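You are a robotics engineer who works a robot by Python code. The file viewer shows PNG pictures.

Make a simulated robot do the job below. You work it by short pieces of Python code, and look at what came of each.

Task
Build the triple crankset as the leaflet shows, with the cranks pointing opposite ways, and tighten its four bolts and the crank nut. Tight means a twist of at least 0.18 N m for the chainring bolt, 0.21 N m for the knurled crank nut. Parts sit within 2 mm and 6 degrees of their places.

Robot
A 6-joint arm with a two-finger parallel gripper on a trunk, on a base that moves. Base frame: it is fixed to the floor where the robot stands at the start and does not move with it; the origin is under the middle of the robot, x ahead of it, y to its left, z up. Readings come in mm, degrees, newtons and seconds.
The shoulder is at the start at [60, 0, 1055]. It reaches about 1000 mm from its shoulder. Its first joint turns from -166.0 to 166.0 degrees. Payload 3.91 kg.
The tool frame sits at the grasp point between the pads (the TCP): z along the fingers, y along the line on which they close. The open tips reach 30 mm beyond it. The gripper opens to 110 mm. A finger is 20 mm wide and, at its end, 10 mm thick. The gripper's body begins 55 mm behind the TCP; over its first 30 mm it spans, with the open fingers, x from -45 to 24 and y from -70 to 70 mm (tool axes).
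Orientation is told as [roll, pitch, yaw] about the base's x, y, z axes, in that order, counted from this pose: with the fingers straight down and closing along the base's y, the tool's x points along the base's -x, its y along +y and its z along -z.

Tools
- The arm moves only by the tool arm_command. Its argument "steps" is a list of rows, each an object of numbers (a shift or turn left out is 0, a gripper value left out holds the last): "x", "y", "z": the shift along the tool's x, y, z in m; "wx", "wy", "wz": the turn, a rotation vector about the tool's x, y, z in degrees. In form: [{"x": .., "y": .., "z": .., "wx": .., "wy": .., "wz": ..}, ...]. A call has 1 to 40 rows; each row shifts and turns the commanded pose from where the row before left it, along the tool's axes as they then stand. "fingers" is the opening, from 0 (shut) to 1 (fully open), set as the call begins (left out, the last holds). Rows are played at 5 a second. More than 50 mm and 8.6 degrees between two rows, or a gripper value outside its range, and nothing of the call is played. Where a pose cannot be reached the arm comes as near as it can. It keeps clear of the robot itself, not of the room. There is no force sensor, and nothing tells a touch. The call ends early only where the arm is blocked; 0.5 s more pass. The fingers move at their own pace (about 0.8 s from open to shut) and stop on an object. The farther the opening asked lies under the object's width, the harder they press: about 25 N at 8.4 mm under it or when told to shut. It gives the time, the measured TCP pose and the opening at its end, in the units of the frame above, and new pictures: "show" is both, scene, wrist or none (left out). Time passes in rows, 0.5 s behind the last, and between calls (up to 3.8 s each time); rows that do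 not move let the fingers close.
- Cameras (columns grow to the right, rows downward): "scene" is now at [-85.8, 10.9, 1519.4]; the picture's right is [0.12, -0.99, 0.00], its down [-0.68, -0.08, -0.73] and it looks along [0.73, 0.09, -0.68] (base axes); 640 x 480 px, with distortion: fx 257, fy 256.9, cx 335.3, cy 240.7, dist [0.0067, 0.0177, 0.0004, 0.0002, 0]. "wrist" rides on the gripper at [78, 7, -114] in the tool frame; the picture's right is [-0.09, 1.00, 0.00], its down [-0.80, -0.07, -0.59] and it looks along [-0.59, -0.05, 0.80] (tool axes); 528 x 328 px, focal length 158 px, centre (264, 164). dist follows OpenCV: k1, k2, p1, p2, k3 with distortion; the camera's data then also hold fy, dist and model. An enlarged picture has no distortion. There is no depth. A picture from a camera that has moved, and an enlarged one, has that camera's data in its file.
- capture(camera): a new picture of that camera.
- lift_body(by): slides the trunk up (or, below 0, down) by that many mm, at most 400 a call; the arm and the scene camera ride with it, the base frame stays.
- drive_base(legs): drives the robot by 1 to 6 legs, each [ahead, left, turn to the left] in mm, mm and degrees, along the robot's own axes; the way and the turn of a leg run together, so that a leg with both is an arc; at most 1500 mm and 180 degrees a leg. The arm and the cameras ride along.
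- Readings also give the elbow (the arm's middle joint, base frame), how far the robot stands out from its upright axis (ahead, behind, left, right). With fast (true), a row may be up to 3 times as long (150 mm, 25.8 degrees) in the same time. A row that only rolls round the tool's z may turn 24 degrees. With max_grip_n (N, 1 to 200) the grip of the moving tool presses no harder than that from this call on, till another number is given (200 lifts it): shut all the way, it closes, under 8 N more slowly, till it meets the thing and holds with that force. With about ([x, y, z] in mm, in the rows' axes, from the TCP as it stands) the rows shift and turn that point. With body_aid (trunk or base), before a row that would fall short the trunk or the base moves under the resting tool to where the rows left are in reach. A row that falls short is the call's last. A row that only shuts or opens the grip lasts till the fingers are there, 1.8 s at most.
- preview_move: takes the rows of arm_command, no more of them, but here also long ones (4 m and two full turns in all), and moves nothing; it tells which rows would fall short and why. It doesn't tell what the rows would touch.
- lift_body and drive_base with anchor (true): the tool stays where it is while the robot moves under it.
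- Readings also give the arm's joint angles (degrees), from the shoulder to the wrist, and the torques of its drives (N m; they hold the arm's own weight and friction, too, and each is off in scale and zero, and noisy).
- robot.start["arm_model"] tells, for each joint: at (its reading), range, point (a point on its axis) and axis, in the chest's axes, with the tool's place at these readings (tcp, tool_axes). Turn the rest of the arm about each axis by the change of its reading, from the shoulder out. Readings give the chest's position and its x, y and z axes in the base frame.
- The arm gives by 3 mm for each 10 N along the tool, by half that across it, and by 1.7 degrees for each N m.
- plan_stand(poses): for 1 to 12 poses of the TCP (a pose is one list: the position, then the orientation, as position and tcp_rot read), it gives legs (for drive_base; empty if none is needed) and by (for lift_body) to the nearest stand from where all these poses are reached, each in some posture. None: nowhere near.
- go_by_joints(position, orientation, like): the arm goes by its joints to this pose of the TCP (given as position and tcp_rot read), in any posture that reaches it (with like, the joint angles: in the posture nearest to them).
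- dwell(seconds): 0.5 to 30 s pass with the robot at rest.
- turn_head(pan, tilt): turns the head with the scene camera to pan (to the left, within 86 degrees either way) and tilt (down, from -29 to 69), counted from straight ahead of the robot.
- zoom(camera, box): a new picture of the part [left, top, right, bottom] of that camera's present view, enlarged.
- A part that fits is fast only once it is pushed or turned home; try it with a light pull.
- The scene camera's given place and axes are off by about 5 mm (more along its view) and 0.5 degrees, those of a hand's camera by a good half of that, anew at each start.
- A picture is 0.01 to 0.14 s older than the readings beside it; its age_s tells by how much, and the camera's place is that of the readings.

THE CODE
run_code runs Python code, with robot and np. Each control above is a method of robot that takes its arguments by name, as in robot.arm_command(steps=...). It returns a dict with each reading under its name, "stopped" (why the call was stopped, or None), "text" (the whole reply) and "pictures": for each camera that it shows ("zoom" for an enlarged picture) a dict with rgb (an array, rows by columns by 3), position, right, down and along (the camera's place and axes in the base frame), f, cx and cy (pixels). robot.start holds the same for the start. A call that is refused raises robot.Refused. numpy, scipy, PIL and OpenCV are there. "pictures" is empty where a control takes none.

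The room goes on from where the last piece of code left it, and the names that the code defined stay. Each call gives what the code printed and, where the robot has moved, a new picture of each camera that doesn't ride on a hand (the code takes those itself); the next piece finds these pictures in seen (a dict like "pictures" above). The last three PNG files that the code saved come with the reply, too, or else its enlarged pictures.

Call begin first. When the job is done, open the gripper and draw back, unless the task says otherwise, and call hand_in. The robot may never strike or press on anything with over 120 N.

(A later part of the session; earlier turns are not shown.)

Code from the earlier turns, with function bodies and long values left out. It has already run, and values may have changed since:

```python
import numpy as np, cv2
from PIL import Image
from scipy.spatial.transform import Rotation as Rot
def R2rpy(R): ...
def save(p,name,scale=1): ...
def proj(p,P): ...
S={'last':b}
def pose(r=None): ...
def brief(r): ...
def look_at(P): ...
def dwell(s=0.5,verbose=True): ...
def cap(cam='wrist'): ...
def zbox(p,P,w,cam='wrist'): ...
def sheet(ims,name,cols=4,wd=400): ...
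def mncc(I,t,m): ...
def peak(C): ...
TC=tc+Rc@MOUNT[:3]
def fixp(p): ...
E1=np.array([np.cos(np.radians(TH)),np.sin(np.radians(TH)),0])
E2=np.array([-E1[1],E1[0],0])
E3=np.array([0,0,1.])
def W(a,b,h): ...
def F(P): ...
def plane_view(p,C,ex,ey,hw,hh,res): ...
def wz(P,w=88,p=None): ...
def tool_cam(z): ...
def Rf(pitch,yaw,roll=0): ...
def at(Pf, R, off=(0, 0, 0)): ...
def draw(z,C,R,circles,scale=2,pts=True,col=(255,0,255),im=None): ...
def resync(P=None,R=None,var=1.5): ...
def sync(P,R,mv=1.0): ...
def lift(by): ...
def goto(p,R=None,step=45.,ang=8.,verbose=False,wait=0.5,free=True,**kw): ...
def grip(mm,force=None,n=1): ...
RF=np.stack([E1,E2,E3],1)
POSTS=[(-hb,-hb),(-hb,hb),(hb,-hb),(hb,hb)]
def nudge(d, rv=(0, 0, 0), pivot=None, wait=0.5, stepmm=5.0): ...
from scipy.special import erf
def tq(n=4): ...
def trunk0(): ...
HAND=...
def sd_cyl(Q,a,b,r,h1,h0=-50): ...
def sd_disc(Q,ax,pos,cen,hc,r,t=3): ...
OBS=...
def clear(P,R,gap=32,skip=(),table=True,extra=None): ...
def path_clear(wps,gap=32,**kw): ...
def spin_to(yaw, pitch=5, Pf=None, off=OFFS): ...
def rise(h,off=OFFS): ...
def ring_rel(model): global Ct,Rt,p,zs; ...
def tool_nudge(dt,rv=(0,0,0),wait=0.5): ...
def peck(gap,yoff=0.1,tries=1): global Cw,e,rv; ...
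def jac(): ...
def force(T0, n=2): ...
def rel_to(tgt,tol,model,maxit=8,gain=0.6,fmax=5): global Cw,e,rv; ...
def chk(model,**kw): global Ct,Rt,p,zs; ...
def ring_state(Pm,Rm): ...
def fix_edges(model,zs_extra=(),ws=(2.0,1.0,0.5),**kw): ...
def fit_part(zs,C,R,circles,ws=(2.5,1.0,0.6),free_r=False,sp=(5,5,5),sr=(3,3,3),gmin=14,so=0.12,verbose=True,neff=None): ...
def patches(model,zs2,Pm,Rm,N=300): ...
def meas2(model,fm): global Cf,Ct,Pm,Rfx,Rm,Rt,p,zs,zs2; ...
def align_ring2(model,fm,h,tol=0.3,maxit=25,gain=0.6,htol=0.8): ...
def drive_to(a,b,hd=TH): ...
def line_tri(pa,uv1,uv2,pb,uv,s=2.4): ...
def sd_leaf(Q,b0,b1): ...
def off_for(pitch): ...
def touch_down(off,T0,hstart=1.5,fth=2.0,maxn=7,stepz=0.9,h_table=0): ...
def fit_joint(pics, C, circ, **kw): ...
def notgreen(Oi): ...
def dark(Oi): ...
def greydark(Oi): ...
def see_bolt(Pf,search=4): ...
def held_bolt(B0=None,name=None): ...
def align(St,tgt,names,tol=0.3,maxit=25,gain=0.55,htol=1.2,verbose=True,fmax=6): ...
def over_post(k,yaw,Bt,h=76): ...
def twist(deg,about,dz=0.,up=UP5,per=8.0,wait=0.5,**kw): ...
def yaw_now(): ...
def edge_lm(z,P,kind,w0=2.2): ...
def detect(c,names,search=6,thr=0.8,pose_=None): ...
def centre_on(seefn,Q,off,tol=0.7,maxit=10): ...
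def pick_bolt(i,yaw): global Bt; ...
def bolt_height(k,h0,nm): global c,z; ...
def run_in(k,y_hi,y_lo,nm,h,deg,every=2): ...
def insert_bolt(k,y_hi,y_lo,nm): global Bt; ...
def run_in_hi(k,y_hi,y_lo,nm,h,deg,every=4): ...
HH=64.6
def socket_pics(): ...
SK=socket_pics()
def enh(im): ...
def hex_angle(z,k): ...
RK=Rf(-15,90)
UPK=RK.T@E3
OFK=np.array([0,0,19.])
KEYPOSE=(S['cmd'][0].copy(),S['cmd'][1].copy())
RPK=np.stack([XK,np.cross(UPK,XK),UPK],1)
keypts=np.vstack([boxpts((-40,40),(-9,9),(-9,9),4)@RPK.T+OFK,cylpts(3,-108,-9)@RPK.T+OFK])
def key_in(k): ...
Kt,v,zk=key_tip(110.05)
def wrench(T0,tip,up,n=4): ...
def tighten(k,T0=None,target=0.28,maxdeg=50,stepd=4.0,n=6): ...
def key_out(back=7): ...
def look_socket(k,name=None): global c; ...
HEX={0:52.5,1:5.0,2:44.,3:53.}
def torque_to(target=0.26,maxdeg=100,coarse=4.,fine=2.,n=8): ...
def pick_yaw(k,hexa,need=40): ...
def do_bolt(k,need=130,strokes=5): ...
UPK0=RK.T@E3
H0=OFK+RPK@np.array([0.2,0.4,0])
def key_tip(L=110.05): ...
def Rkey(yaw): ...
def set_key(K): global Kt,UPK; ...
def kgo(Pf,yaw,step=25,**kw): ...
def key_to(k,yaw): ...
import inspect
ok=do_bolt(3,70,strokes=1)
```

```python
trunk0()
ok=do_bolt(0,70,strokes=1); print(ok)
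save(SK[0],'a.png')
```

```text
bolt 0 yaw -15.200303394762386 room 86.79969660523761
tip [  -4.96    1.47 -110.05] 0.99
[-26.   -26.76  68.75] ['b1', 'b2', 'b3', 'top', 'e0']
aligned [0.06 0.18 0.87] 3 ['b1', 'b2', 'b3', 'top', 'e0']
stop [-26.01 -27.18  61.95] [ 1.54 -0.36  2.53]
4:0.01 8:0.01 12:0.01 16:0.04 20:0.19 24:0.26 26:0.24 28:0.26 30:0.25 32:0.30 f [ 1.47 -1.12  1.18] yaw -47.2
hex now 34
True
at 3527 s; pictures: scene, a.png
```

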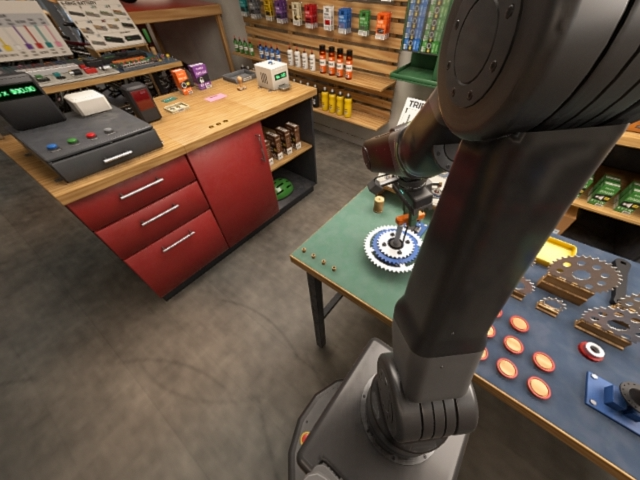

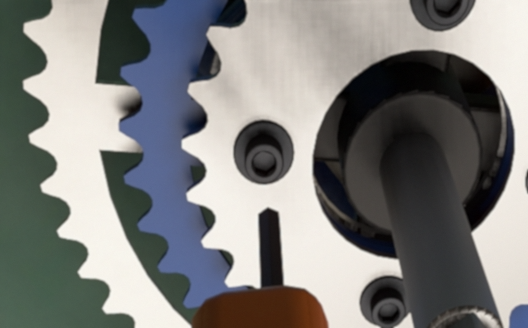

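```python
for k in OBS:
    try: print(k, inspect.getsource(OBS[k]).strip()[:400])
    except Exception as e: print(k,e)
trunk0()
p0,Ra,_=S['cmd']; goto(p0+[0,0,190-F(p0+Ra@Kt)[2]],step=15)
print(F(pose()[0]+pose()[1]@Kt), yaw_now(), S['last']['joint angles'])
R=Rkey(90); print(F(at([165.24,153.85,5],R,Kt)), F(KEYPOSE[0]), R2rpy(R), R2rpy(KEYPOSE[1]))
print(H0,OFK,Kt)
```

```text
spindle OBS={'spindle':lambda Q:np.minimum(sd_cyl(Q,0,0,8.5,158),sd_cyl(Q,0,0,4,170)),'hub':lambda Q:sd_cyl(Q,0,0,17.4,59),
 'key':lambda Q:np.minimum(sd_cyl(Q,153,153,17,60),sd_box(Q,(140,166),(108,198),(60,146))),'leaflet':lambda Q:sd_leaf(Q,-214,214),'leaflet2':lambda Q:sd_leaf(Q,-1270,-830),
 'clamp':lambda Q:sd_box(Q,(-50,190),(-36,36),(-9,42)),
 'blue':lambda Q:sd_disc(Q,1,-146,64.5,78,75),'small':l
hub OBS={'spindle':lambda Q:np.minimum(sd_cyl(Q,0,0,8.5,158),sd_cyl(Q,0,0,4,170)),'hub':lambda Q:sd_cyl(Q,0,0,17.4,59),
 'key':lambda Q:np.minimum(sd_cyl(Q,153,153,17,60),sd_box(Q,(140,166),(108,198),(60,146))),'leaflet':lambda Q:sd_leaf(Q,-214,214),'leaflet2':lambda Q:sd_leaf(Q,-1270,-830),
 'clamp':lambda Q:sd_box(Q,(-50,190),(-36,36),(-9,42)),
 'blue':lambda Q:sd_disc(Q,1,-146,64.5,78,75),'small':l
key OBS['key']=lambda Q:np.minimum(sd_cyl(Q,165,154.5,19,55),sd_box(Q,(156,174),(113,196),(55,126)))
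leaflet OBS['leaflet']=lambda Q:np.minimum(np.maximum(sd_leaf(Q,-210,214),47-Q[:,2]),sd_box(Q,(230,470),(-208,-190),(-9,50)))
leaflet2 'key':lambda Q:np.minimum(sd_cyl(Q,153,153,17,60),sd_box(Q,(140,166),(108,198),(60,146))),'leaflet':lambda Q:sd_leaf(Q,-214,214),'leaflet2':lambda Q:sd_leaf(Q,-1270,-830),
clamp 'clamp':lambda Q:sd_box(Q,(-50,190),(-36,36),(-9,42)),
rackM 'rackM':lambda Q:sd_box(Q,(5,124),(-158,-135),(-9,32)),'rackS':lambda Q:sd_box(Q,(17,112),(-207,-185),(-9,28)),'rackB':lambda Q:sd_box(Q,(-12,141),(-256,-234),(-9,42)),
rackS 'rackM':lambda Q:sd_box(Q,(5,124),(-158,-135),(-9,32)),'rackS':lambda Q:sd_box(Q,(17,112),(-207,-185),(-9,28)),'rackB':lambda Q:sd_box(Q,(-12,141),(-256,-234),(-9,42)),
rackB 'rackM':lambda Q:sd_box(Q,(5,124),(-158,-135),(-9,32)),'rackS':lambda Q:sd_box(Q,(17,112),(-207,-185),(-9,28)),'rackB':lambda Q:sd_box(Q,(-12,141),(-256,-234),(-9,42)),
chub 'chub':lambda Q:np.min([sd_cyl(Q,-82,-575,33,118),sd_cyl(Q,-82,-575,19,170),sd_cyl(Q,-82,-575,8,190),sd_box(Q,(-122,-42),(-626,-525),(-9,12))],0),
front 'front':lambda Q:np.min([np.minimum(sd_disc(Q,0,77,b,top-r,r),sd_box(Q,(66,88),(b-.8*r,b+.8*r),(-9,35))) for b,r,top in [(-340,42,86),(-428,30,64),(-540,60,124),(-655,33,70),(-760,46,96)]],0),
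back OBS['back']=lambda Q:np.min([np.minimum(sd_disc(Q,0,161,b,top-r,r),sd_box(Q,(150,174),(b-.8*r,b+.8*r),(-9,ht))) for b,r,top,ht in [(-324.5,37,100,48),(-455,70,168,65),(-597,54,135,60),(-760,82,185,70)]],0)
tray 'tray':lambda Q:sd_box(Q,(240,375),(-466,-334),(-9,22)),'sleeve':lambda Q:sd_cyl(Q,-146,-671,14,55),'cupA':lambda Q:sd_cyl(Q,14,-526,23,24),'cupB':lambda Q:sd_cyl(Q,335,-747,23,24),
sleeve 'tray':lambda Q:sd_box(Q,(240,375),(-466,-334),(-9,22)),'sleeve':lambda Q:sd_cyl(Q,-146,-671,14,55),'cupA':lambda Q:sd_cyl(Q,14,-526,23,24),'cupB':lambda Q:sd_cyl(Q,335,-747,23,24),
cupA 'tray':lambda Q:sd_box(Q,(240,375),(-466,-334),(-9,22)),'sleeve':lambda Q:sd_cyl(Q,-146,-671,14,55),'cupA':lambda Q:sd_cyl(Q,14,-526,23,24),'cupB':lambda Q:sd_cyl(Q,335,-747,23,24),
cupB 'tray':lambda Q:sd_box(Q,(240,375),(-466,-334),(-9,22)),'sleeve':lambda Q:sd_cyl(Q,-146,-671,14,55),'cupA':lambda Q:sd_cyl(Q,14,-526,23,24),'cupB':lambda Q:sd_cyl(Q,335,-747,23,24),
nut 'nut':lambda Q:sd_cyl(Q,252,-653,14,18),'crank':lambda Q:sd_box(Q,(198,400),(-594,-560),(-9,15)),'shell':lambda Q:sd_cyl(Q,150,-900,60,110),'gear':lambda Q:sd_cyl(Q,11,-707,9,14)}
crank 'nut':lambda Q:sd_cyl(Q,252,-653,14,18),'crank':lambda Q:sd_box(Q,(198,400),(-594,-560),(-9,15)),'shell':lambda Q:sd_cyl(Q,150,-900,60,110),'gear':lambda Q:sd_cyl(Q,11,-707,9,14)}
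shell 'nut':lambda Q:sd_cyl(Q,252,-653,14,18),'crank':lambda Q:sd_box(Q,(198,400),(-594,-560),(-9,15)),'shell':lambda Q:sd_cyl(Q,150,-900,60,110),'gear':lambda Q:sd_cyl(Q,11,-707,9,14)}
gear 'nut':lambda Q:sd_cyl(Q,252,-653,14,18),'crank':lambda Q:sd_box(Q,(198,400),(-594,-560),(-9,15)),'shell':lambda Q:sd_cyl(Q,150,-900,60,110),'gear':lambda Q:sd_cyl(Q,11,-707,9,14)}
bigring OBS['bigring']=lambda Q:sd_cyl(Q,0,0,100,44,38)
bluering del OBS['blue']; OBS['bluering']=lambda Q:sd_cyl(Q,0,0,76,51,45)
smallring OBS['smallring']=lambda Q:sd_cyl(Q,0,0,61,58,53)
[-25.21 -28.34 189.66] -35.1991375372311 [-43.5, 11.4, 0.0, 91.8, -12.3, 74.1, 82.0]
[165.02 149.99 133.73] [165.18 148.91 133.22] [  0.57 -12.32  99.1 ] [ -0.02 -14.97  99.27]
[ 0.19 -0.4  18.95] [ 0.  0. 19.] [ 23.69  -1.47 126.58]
at 3530 s; pictures: scene
```

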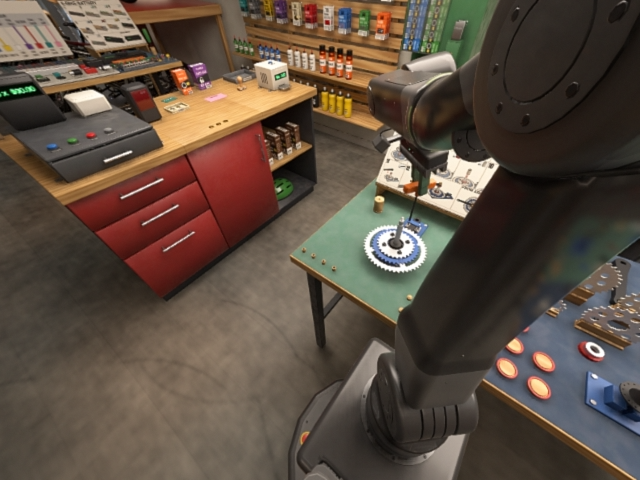

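```python
HP=np.array([165.24,153.85,54.4])
wps=[tuple(S['cmd'][:2])]
for Pf,y in (([70,70,190],28),([*HP[:2],190],90),([*HP[:2],75],90)):
    R=Rkey(y); wps.append((at(Pf,R,Kt),R))
print(path_clear(wps,gap=17,extra=keypts,skip=('key',)))
R=Rkey(90); print(clear(at([*HP[:2],5],R,Kt),R,gap=40,skip=('key',)))
for P,R in wps[1:]: goto(P,R,step=20,wait=0)
dwell(0.5); sync(*pose(),mv=3)
p=cap(); z=wz(W(*HP),p=p)
K2,v,zt=key_tip(); print(RPK.T@(K2-OFK),v)
sheet([p['rgb'],draw(z,W(*HP),RF,[(0,0,0,18),(0,0,0,3.4)],pts=False),zt['rgb']],'a.png',cols=2,wd=700)
```

```text
(22.1, 'held', 'spindle')
(56.4, 'fingers', 'leaflet')
t=3537.0 p=[658.3, 478.2, 1054.6] rpy=[0.4, -12.1, 99.0] gap=17.4 q=[-36.2, 48.8, 0.0, 50.8, 10.4, 73.6, -55.9] stop=None
[  -5.43    1.39 -110.05] 0.9871271848678589
at 3537 s; pictures: scene, a.png
```

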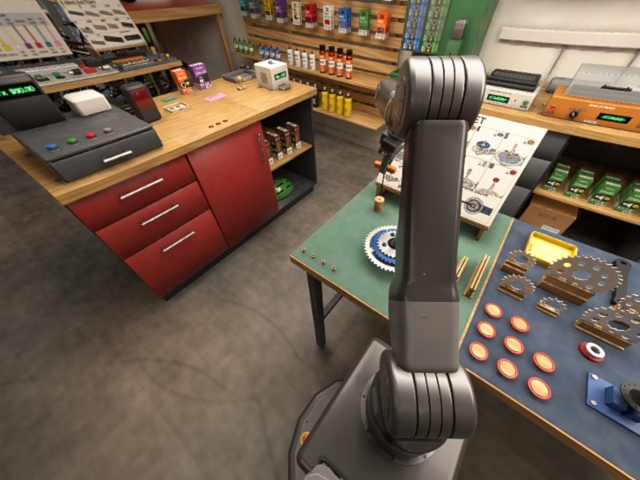

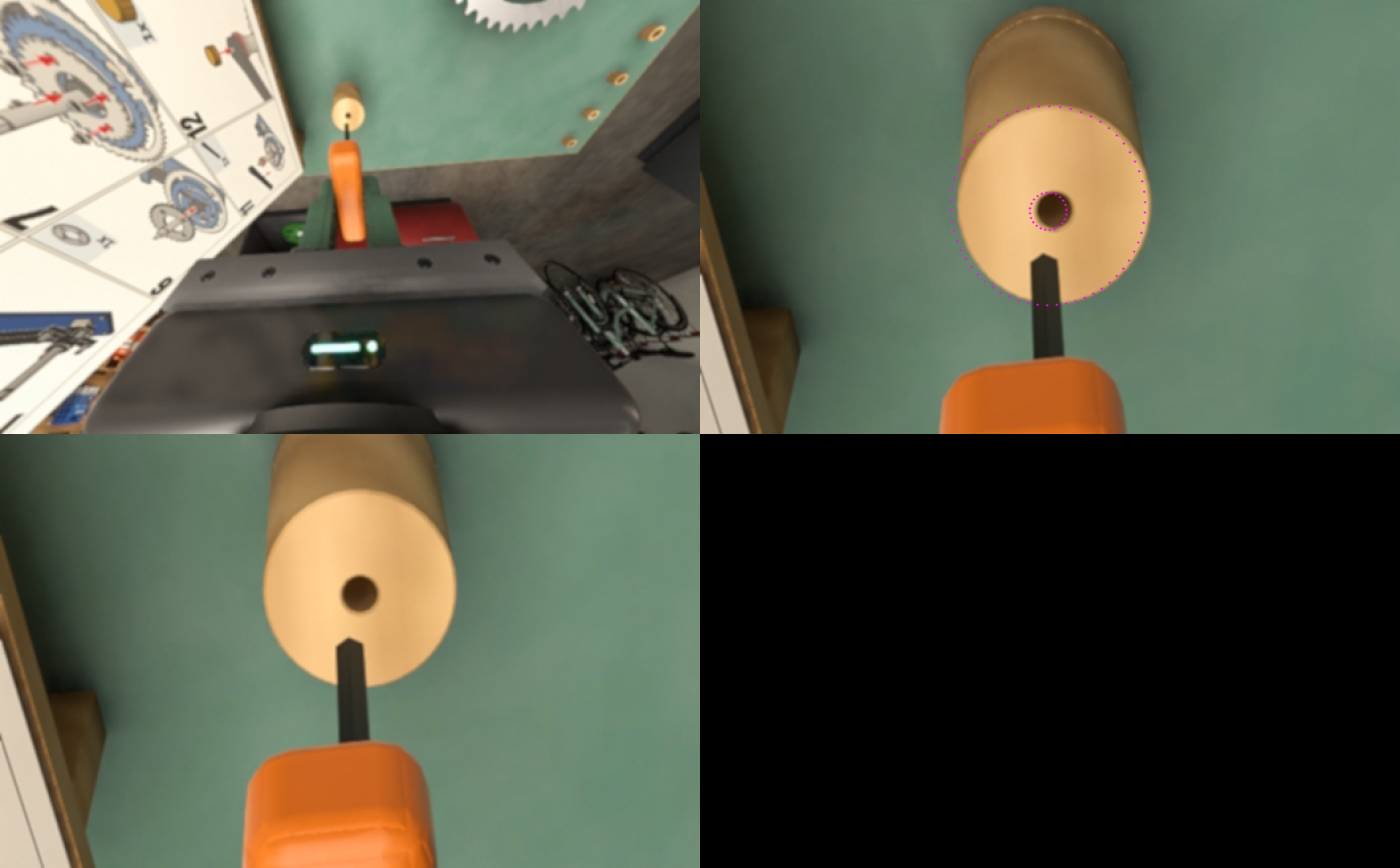

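```python
set_key(K2)
kgo([*HP[:2],58],90,step=8)
def see_holder():
    z=wz(W(*HP)); circ=[(0,0,0,18,-1,list(range(0,360,6)))]
    C,_=fit_part([z],W(*HP),RF,circ,ws=(2.5,1.0,0.6),sp=(3,3,1e-3),sr=(1e-3,)*3,gmin=10,verbose=False,free_r=0.3)
    P_,Rr=pose(); e=F(P_+Rr@Kt)-F(C)
    return e,z,C
T0=tq(3)
for it in range(14):
    e,z,C=see_holder(); print(e,S['fit']['n'],S['fit']['rad'])
    if np.hypot(*e[:2])<0.3+0.02*it and 1.5<e[2]<5: break
    if np.linalg.norm(force(T0,1))>6: print('contact'); break
    nudge([-0.55*e[0],-0.55*e[1],-0.5*(e[2]-3)])
save(draw(z,C,RF,[(0,0,0,18),(0,0,0,3.4)],pts=True),'a.png')
```

```text
[ 0.73 -0.45  4.03] 57 [17.88]
[0.17 0.78 3.23] 55 [17.92]
[0.31 0.82 3.23] 57 [17.92]
[-0.38  0.71  2.93] 60 [17.92]
[-1.7   0.01  3.83] 55 [17.82]
[ 1.28 -2.76  1.43] 52 [17.88]
[0.64 0.66 4.73] 56 [17.84]
[-0.4   0.27  3.03] 58 [17.92]
[-0.4   0.27  3.03] 56 [17.91]
[-0.4   0.26  3.03] 56 [17.91]
[-0.41  0.25  3.03] 55 [17.91]
at 3549 s; pictures: scene, a.png
```

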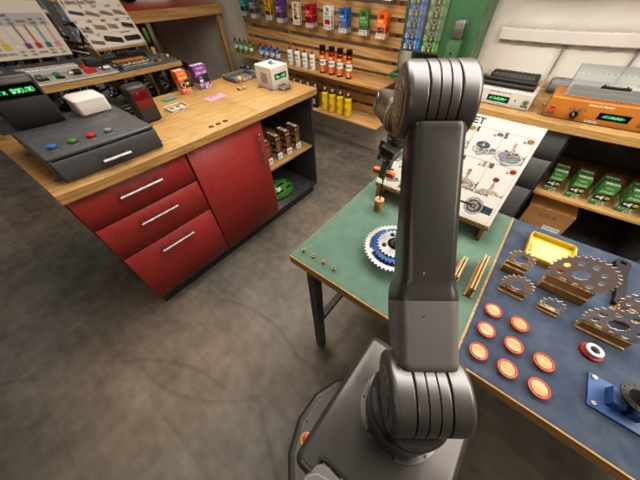

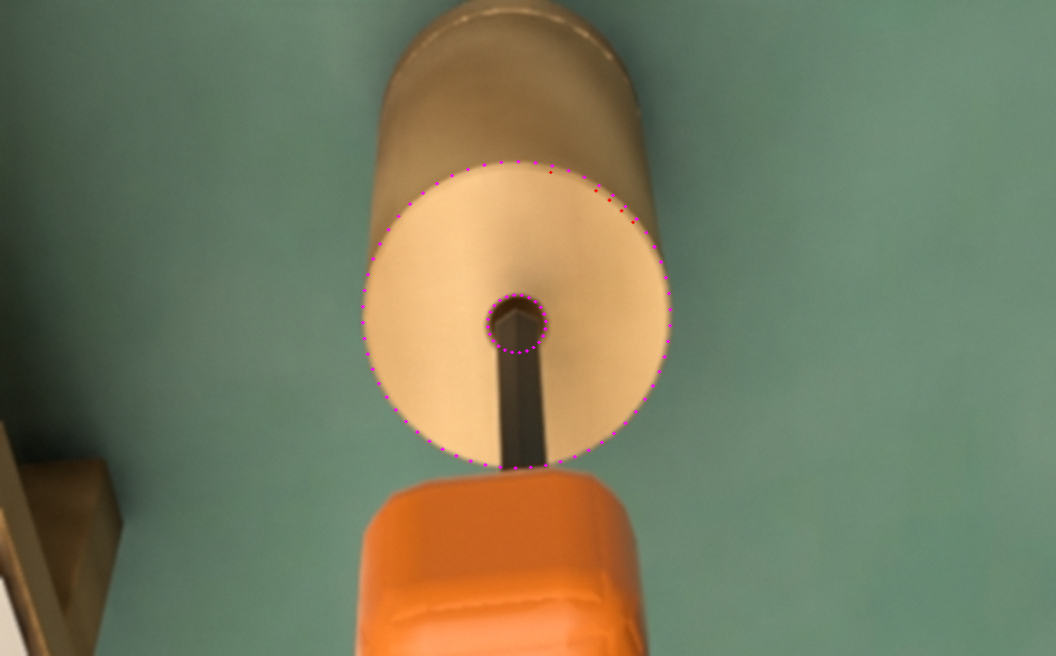

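```python
T0=tq(4)
for s in [1.5,1.5,1.5,1.5,2,3,4,6,6,6,6,6,3,2,1,1,1,1,1]:
    lift(-s); dwell(0.5,False); f=force(T0); h=F(pose()[0]+pose()[1]@Kt); print(s,h,f)
    if f[2]>3 or np.linalg.norm(f)>7 or h[2]<4.3: break
p=cap(); z=wz(W(*HP),p=p,w=120); save(z,'a.png',1.5)
```

```text
1.5 [166.5  153.75  56.53] [ 0.09  0.04 -0.5 ]
1.5 [165.43 154.02  54.23] [-0.05 -0.22  0.02]
1.5 [166.03 153.32  52.73] [-0.12 -0.15  0.03]
1.5 [165.67 153.58  51.23] [-0.    0.01 -0.03]
2 [165.43 153.54  49.76] [ 0.11  2.26 -0.06]
3 [166.39 153.65  47.14] [-0.06  0.65  0.25]
4 [165.77 153.39  42.26] [-0.06  1.39  0.5 ]
6 [166.13 153.52  35.75] [0.12 1.39 0.24]
6 [165.91 153.59  30.46] [0.05 2.42 0.34]
6 [166.35 155.36  24.35] [0.07 2.35 0.12]
6 [166.61 154.49  18.55] [1.36 1.53 0.19]
6 [165.48 153.83  12.86] [0.16 2.68 0.23]
3 [165.16 154.61  11.26] [1.76 1.74 0.51]
2 [165.97 154.75   6.95] [0.66 0.91 0.49]
1 [165.85 155.01   5.87] [0.49 2.76 0.26]
1 [165.83 154.91   5.87] [0.38 2.85 0.27]
1 [165.52 154.35   5.16] [ 1.54  1.64 -0.64]
1 [165.45 154.47   4.67] [0.29 3.09 1.87]
1 [165.49 154.37   4.66] [1.32 2.   3.29]
at 3576 s; pictures: scene, a.png
```

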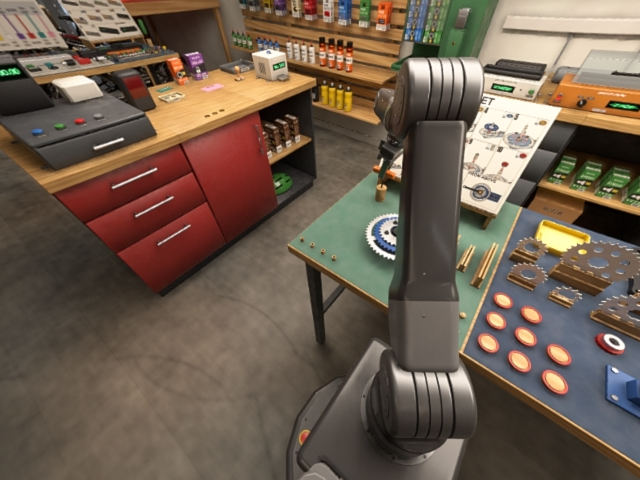

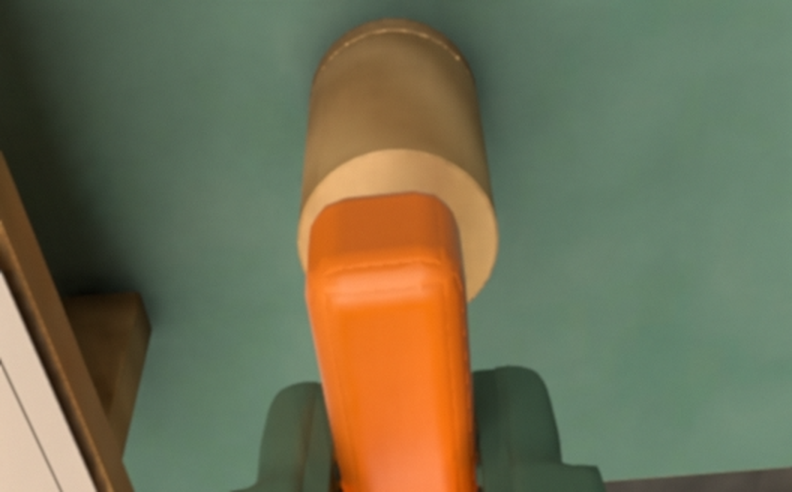

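```python
lift(0.8); dwell(0.5,False)
print(grip(21)); print(grip(45)); dwell(0.5,False); print(force(T0))
lift(40); trunk0(); resync()
rise(250)
p=cap(); z=wz(W(165,154,110),p=p,w=130); sheet([p['rgb'],z['rgb']],'a.png',cols=2,wd=700)
print(brief(S['last']))
```

```text
21.3
45.4
[-0.14 -0.02  0.47]
t=3584.3 p=[655.8, 478.4, 1131.1] rpy=[0.7, -12.0, 98.9] gap=45.4 q=[-36.4, 46.0, 0.0, 43.4, 10.1, 83.9, -53.9] stop=None
at 3584 s; pictures: scene, a.png
```

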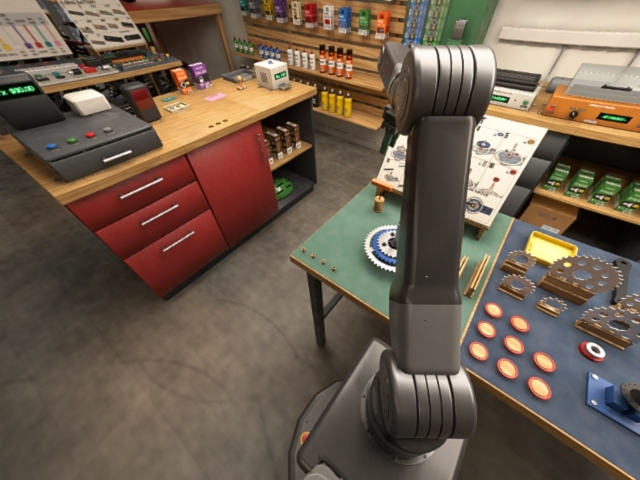

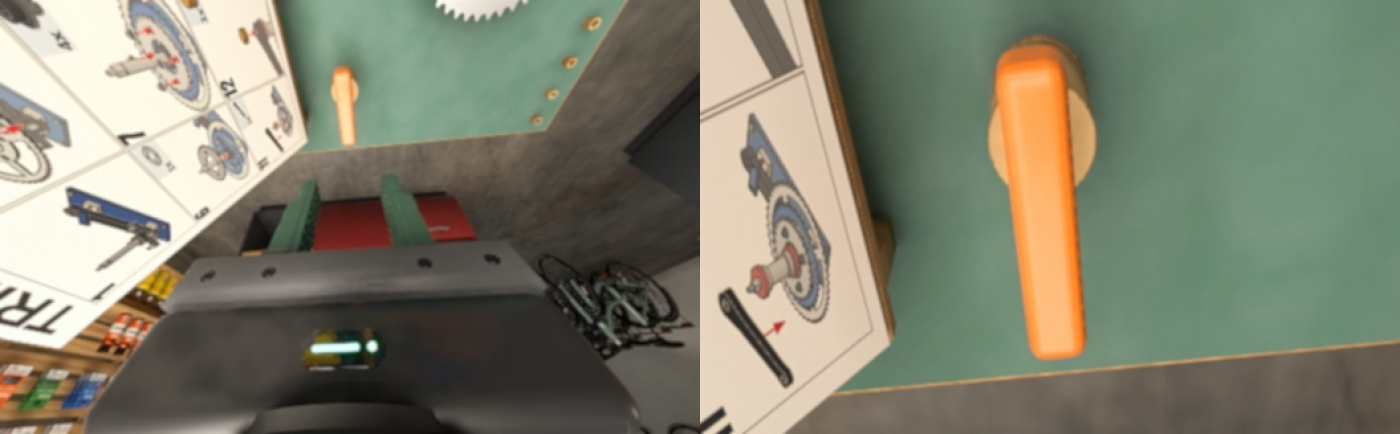

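```python
spin_to(0,pitch=0,Pf=[40,-20,290])
p=cap(); save(p,'a.png',2)
print(brief(S['last']))
```

```text
t=3587.6 p=[558.9, 287.3, 1168.6] rpy=[-0.3, -0.3, 9.6] gap=45.4 q=[-32.9, 21.4, 0.0, 76.7, -0.3, 81.6, 32.6] stop=None
at 3588 s; pictures: scene, a.png
```

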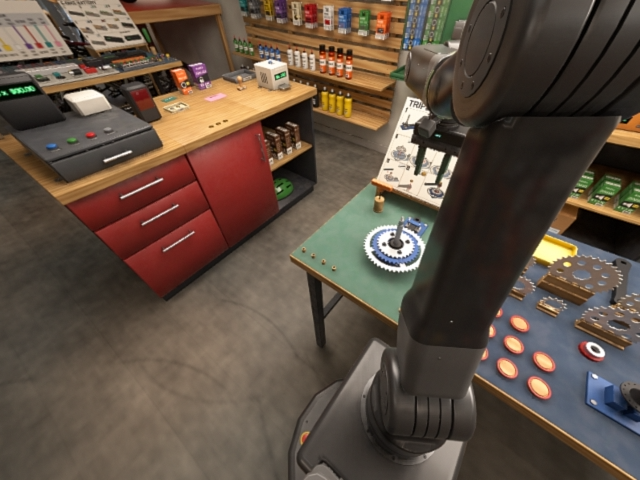

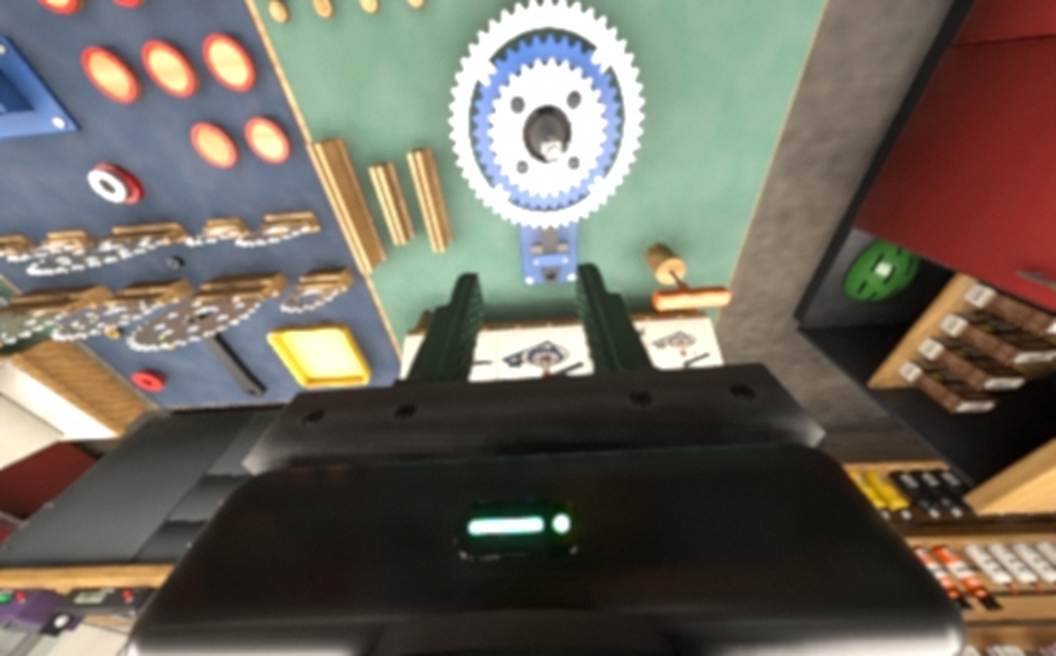

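```python
print({k:(v.min(0),v.max(0)) for k,v in HAND.items()})
spin_to(-45,pitch=15,Pf=[0,-480,260])
sc=look_at(W(290,0,170))
uv=proj(sc,np.array([W(228,214,64),W(228,-214,64),W(380,214,330),W(380,-214,330)])); print(uv)
def leafview(b0,b1,s0,s1,res=0.25):
    ey=RF@np.array([0.5,0,0.866]); C=W(228,(b0+b1)/2,64)+ey*(s0+s1)/2
    sc=cap('scene'); cs=np.array([C+i*E2*(b1-b0)/2+j*ey*(s1-s0)/2 for i in(-1,1) for j in(-1,1)]); uv=proj(sc,cs)
    lo=uv.min(0)-3; hi=uv.max(0)+3; w=max(hi[0]-lo[0],(hi[1]-lo[1])*4/3); m=(lo+hi)/2
    z=robot.zoom(camera='scene',box=[float(m[0]-w/2),float(m[1]-w*3/8),float(m[0]+w/2),float(m[1]+w*3/8)])['pictures']['zoom']
    return plane_view(z,C,-E2,ey,(b1-b0)/2,(s1-s0)/2,res)
save(leafview(-215,215,-15,320,0.4),'a.png')
save(leafview(-215,20,-15,190,0.22),'b.png')
save(leafview(-20,215,-15,190,0.22),'s.png')
```

```text
{'rail': (array([-18., -64., -77.]), array([ 18.,  64., -55.])), 'body': (array([ -24.,  -65., -105.]), array([ 24.,  65., -77.])), 'conn': (array([ -45.,  -50., -100.]), array([-20.,  50., -60.])), 'flange': (array([ -37.,  -37., -145.]), array([  37.,   37., -105.])), 'wrist': (array([ -55.,  -55., -255.]), array([  55.,   55., -145.])), 'cam': (array([  64.,  -14., -152.]), array([ 112.,   28., -100.])), 'brk': (array([  30.,   -8., -142.]), array([  90.,   16., -128.]))}
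[[279.42 267.31]
 [387.7  283.85]
 [287.73 190.86]
 [398.11 200.51]]
at 3592 s; pictures: scene, a.png, b.png, s.png
```

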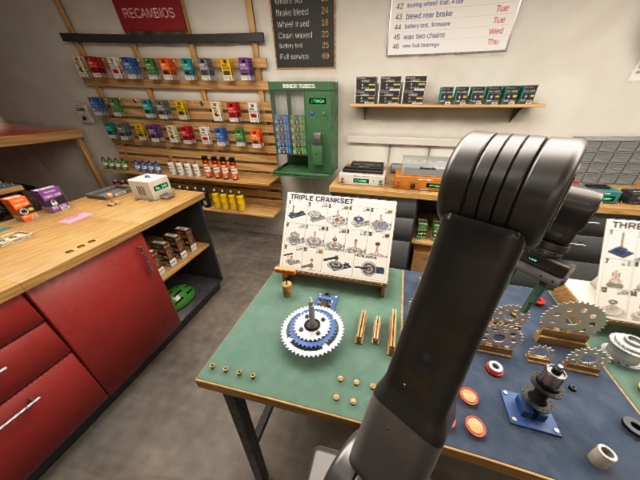

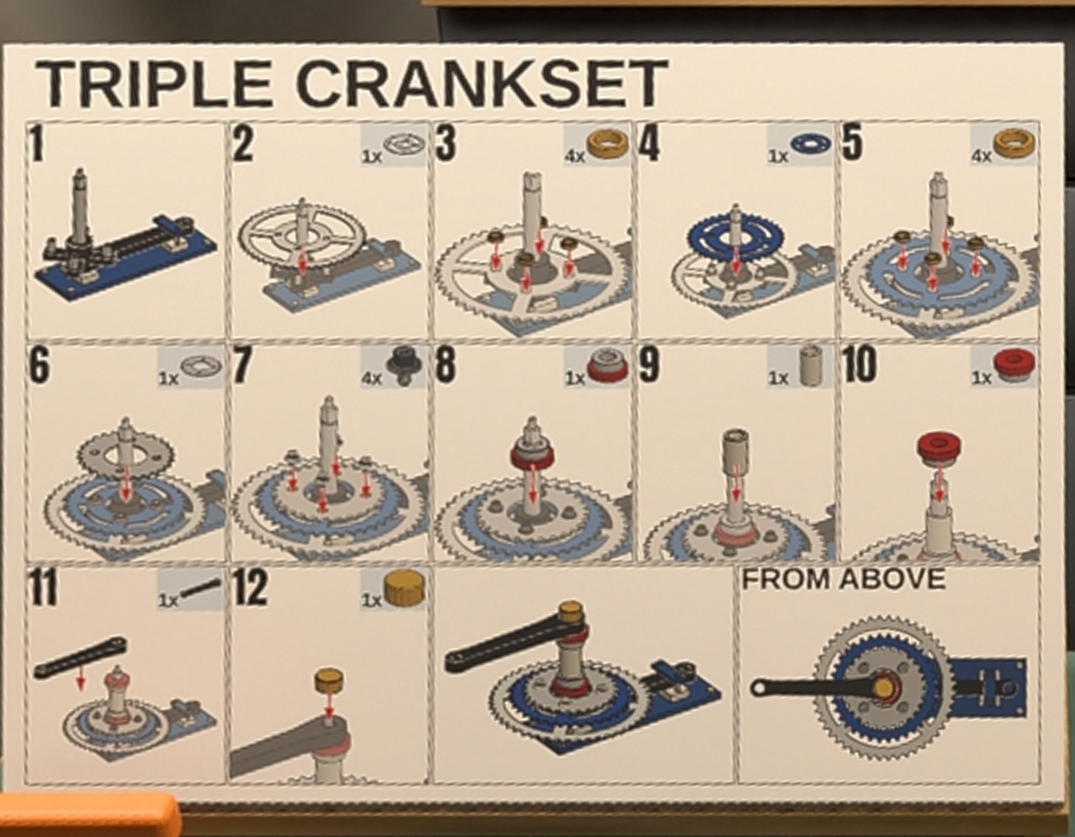

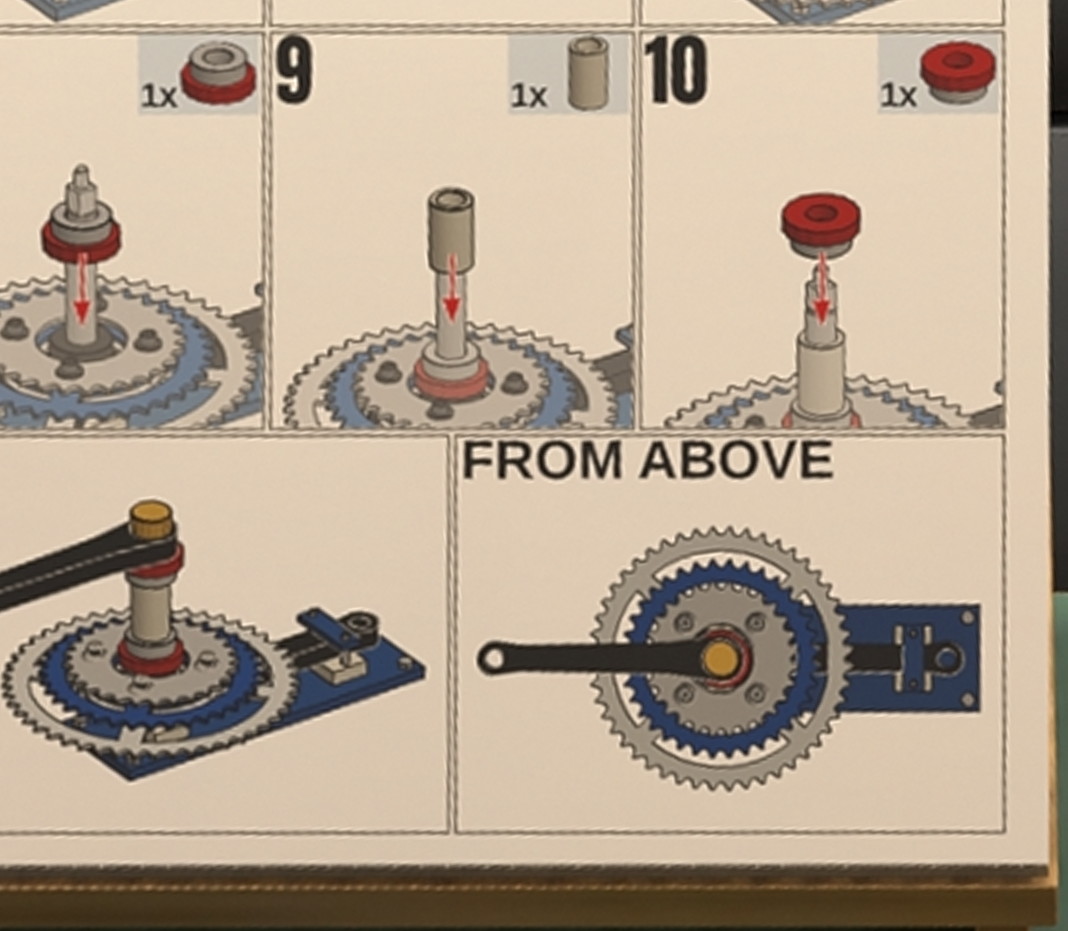

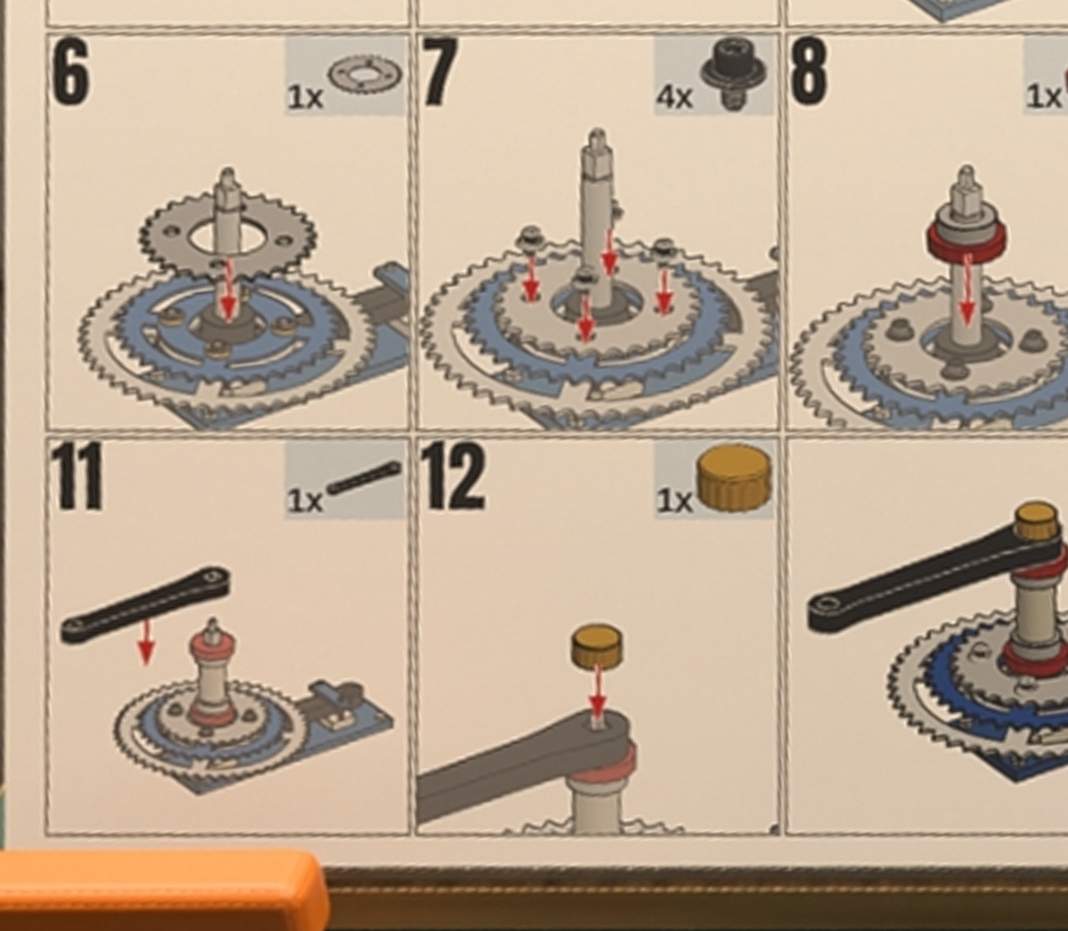

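```python
p=cap(); zA=wz(W(14,-526,10),p=p); 
zs1=zbox(sc,W(14,-526,10),40,cam='scene'); zs2=zbox(sc,W(0,0,140),60,cam='scene'); zs3=zbox(sc,W(-146,-671,25),60,cam='scene')
sheet([p['rgb'],zA['rgb'],zs1['rgb'],zs2['rgb'],zs3['rgb']],'a.png',cols=2,wd=700)
for pit in (20,25,30):
    for y in range(-120,200,15):
        R=Rf(pit,y); print(pit,y,clear(at([14,-526,14],R,(0,0,20)),R,gap=56,skip=('cupA',)),end=' | ')
    print()
```

```text
20 -120 (-17.4, 'conn', 'chub') | 20 -105 (-12.1, 'body', 'chub') | 20 -90 (-2.0, 'rail', 'front') | 20 -75 (-3.0, 'conn', 'front') | 20 -60 (-2.9, 'rail', 'front') | 20 -45 (-3.0, 'rail', 'front') | 20 -30 (-3.0, 'rail', 'front') | 20 -15 (-3.0, 'body', 'front') | 20 0 (-2.6, 'conn', 'front') | 20 15 (-3.0, 'body', 'front') | 20 30 (-3.0, 'rail', 'front') | 20 45 (-3.0, 'rail', 'front') | 20 60 (-2.9, 'rail', 'front') | 20 75 (-2.9, 'rail', 'front') | 20 90 (-2.0, 'rail', 'front') | 20 105 (0.4, 'rail', 'front') | 20 120 (8.9, 'rail', 'front') | 20 135 (4.5, 'body', 'chub') | 20 150 (-7.5, 'body', 'chub') | 20 165 (-10.8, 'conn', 'chub') | 20 180 (-16.4, 'conn', 'chub') | 20 195 (-15.3, 'wrist', 'chub') | 
25 -120 (-23.6, 'conn', 'chub') | 25 -105 (-16.4, 'body', 'chub') | 25 -90 (-2.0, 'rail', 'front') | 25 -75 (-3.0, 'rail', 'front') | 25 -60 (-3.0, 'conn', 'front') | 25 -45 (-3.0, 'conn', 'front') | 25 -30 (-3.0, 'rail', 'front') | 25 -15 (-3.0, 'conn', 'front') | 25 0 (-2.7, 'body', 'front') | 25 15 (-2.9, 'conn', 'front') | 25 30 (-3.0, 'rail', 'front') | 25 45 (-3.0, 'body', 'front') | 25 60 (-2.9, 'body', 'front') | 25 75 (-3.0, 'rail', 'front') | 25 90 (-2.0, 'rail', 'front') | 25 105 (2.2, 'rail', 'front') | 25 120 (11.6, 'fingers', 'front') | 25 135 (4.5, 'body', 'chub') | 25 150 (-7.6, 'body', 'chub') | 25 165 (-16.4, 'body', 'chub')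 | 25 180 (-23.6, 'conn', 'chub') | 25 195 (-16.6, 'conn', 'chub') | 
30 -120 (-24.4, 'conn', 'chub') | 30 -105 (-18.0, 'body', 'chub') | 30 -90 (-2.0, 'rail', 'front') | 30 -75 (-3.0, 'rail', 'front') | 30 -60 (-3.0, 'rail', 'front') | 30 -45 (-3.0, 'fingers', 'front') | 30 -30 (-3.0, 'body', 'front') | 30 -15 (-3.0, 'rail', 'front') | 30 0 (-3.0, 'conn', 'front') | 30 15 (-3.0, 'rail', 'front') | 30 30 (-3.0, 'body', 'front') | 30 45 (-3.0, 'fingers', 'front') | 30 60 (-3.0, 'rail', 'front') | 30 75 (-3.0, 'rail', 'front') | 30 90 (-2.0, 'rail', 'front') | 30 105 (3.9, 'rail', 'front') | 30 120 (11.4, 'fingers', 'front') | 30 135 (4.5, 'body', 'chub') | 30 150 (-7.6, 'body', 'chub') | 30 165 (-22.3, 'body', 'chub') | 30 180 (-30.1, 'conn', 'chub') | 30 195 (-23.5, 'conn', 'chub') |
at 3592 s; pictures: a.png
```

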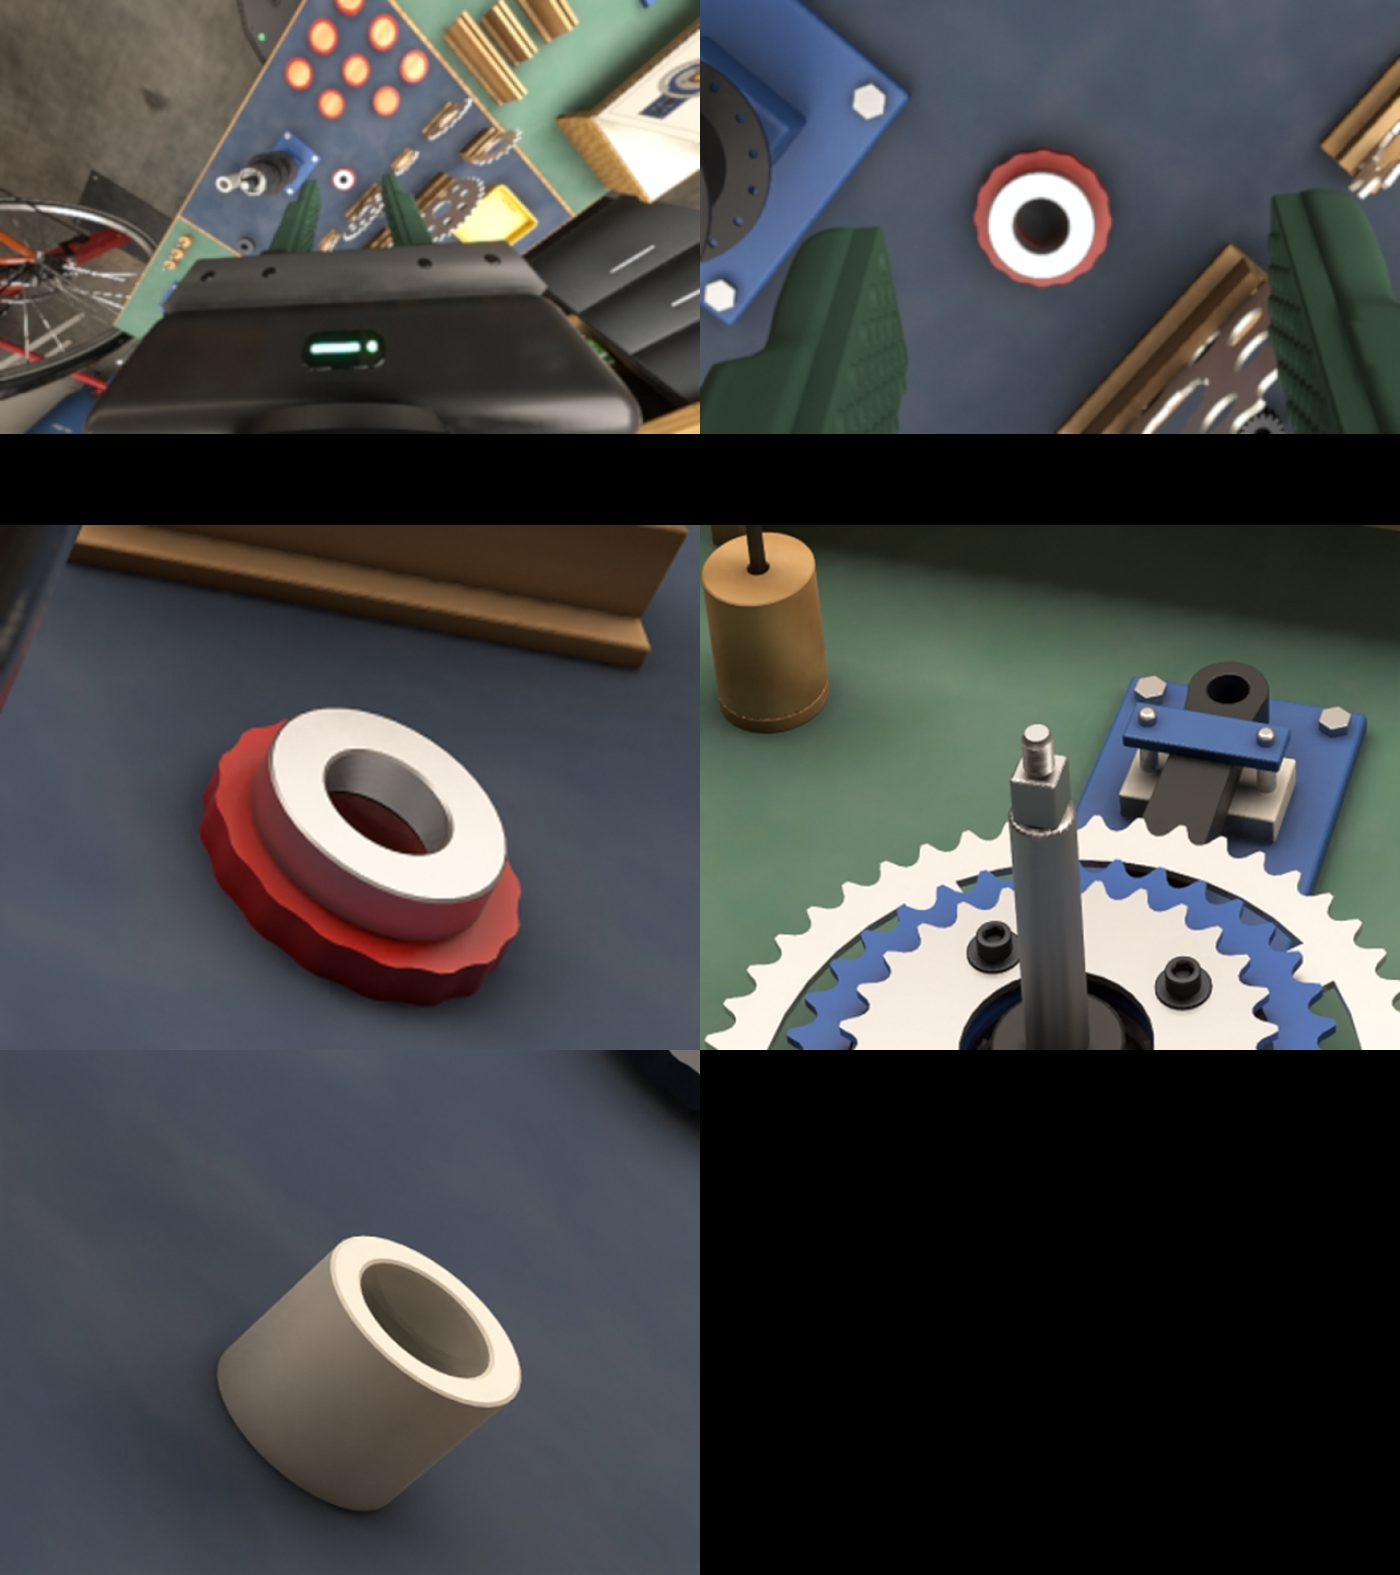

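```python
print(S['last']['trunk travel left (down, up)'])
def offp(pitch,u,hh):   # tool point at horizontal u (towards camera side) and hh above the lowest finger corner
    t=np.radians(pitch); ux=np.array([np.cos(t),0,np.sin(t)]); up=np.array([np.sin(t),0,-np.cos(t)])
    return np.array([-10.3,0,30.7])+u*ux+hh*up, up
OA,UA=offp(28,3.5,0)
print(OA,UA)
for y in range(105,136,5):
    R=Rf(28,y); print(y,clear(at([14,-526,11.5],R,OA),R,gap=44,skip=('cupA',)),clear(at([14,-526,11.5],R,OA),R,gap=44,skip=('cupA','front')),clear(at([14,-526,11.5],R,OA),R,gap=44,skip=('cupA','chub')))
spin_to(120,pitch=28,Pf=[14,-526,215],off=OA)
print(brief(S['last']))
p=cap(); zA=wz(W(14,-526,10),p=p); pA=fixp(p)
sc=look_at(W(14,-526,60)); zs1=zbox(sc,W(0,-545,60),200,cam='scene')
sheet([p['rgb'],zA['rgb'],zs1['rgb']],'a.png',cols=2,wd=700)
```

```text
[-470.0, 70.0]
[-7.21  0.   32.34] [ 0.47  0.   -0.88]
105 (3.1, 'rail', 'front') (23.5, 'fingers', 'chub') (3.1, 'rail', 'front')
110 (7.9, 'rail', 'front') (20.6, 'rail', 'chub') (7.9, 'rail', 'front')
115 (13.1, 'rail', 'front') (16.2, 'rail', 'chub') (13.1, 'rail', 'front')
120 (12.6, 'rail', 'chub') (12.6, 'rail', 'chub') (16.4, 'fingers', 'front')
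125 (9.9, 'rail', 'chub') (9.9, 'rail', 'chub') (16.8, 'fingers', 'front')
130 (7.6, 'body', 'chub') (7.6, 'body', 'chub') (17.5, 'fingers', 'front')
135 (4.5, 'body', 'chub') (4.5, 'body', 'chub') (18.4, 'fingers', 'front')
t=3599.3 p=[609.7, -208.4, 1094.7] rpy=[-0.3, 28.2, 129.1] gap=45.4 q=[24.0, 20.3, 0.0, 100.0, -25.9, 39.0, -126.5] stop=None
at 3601 s; pictures: scene, a.png
```

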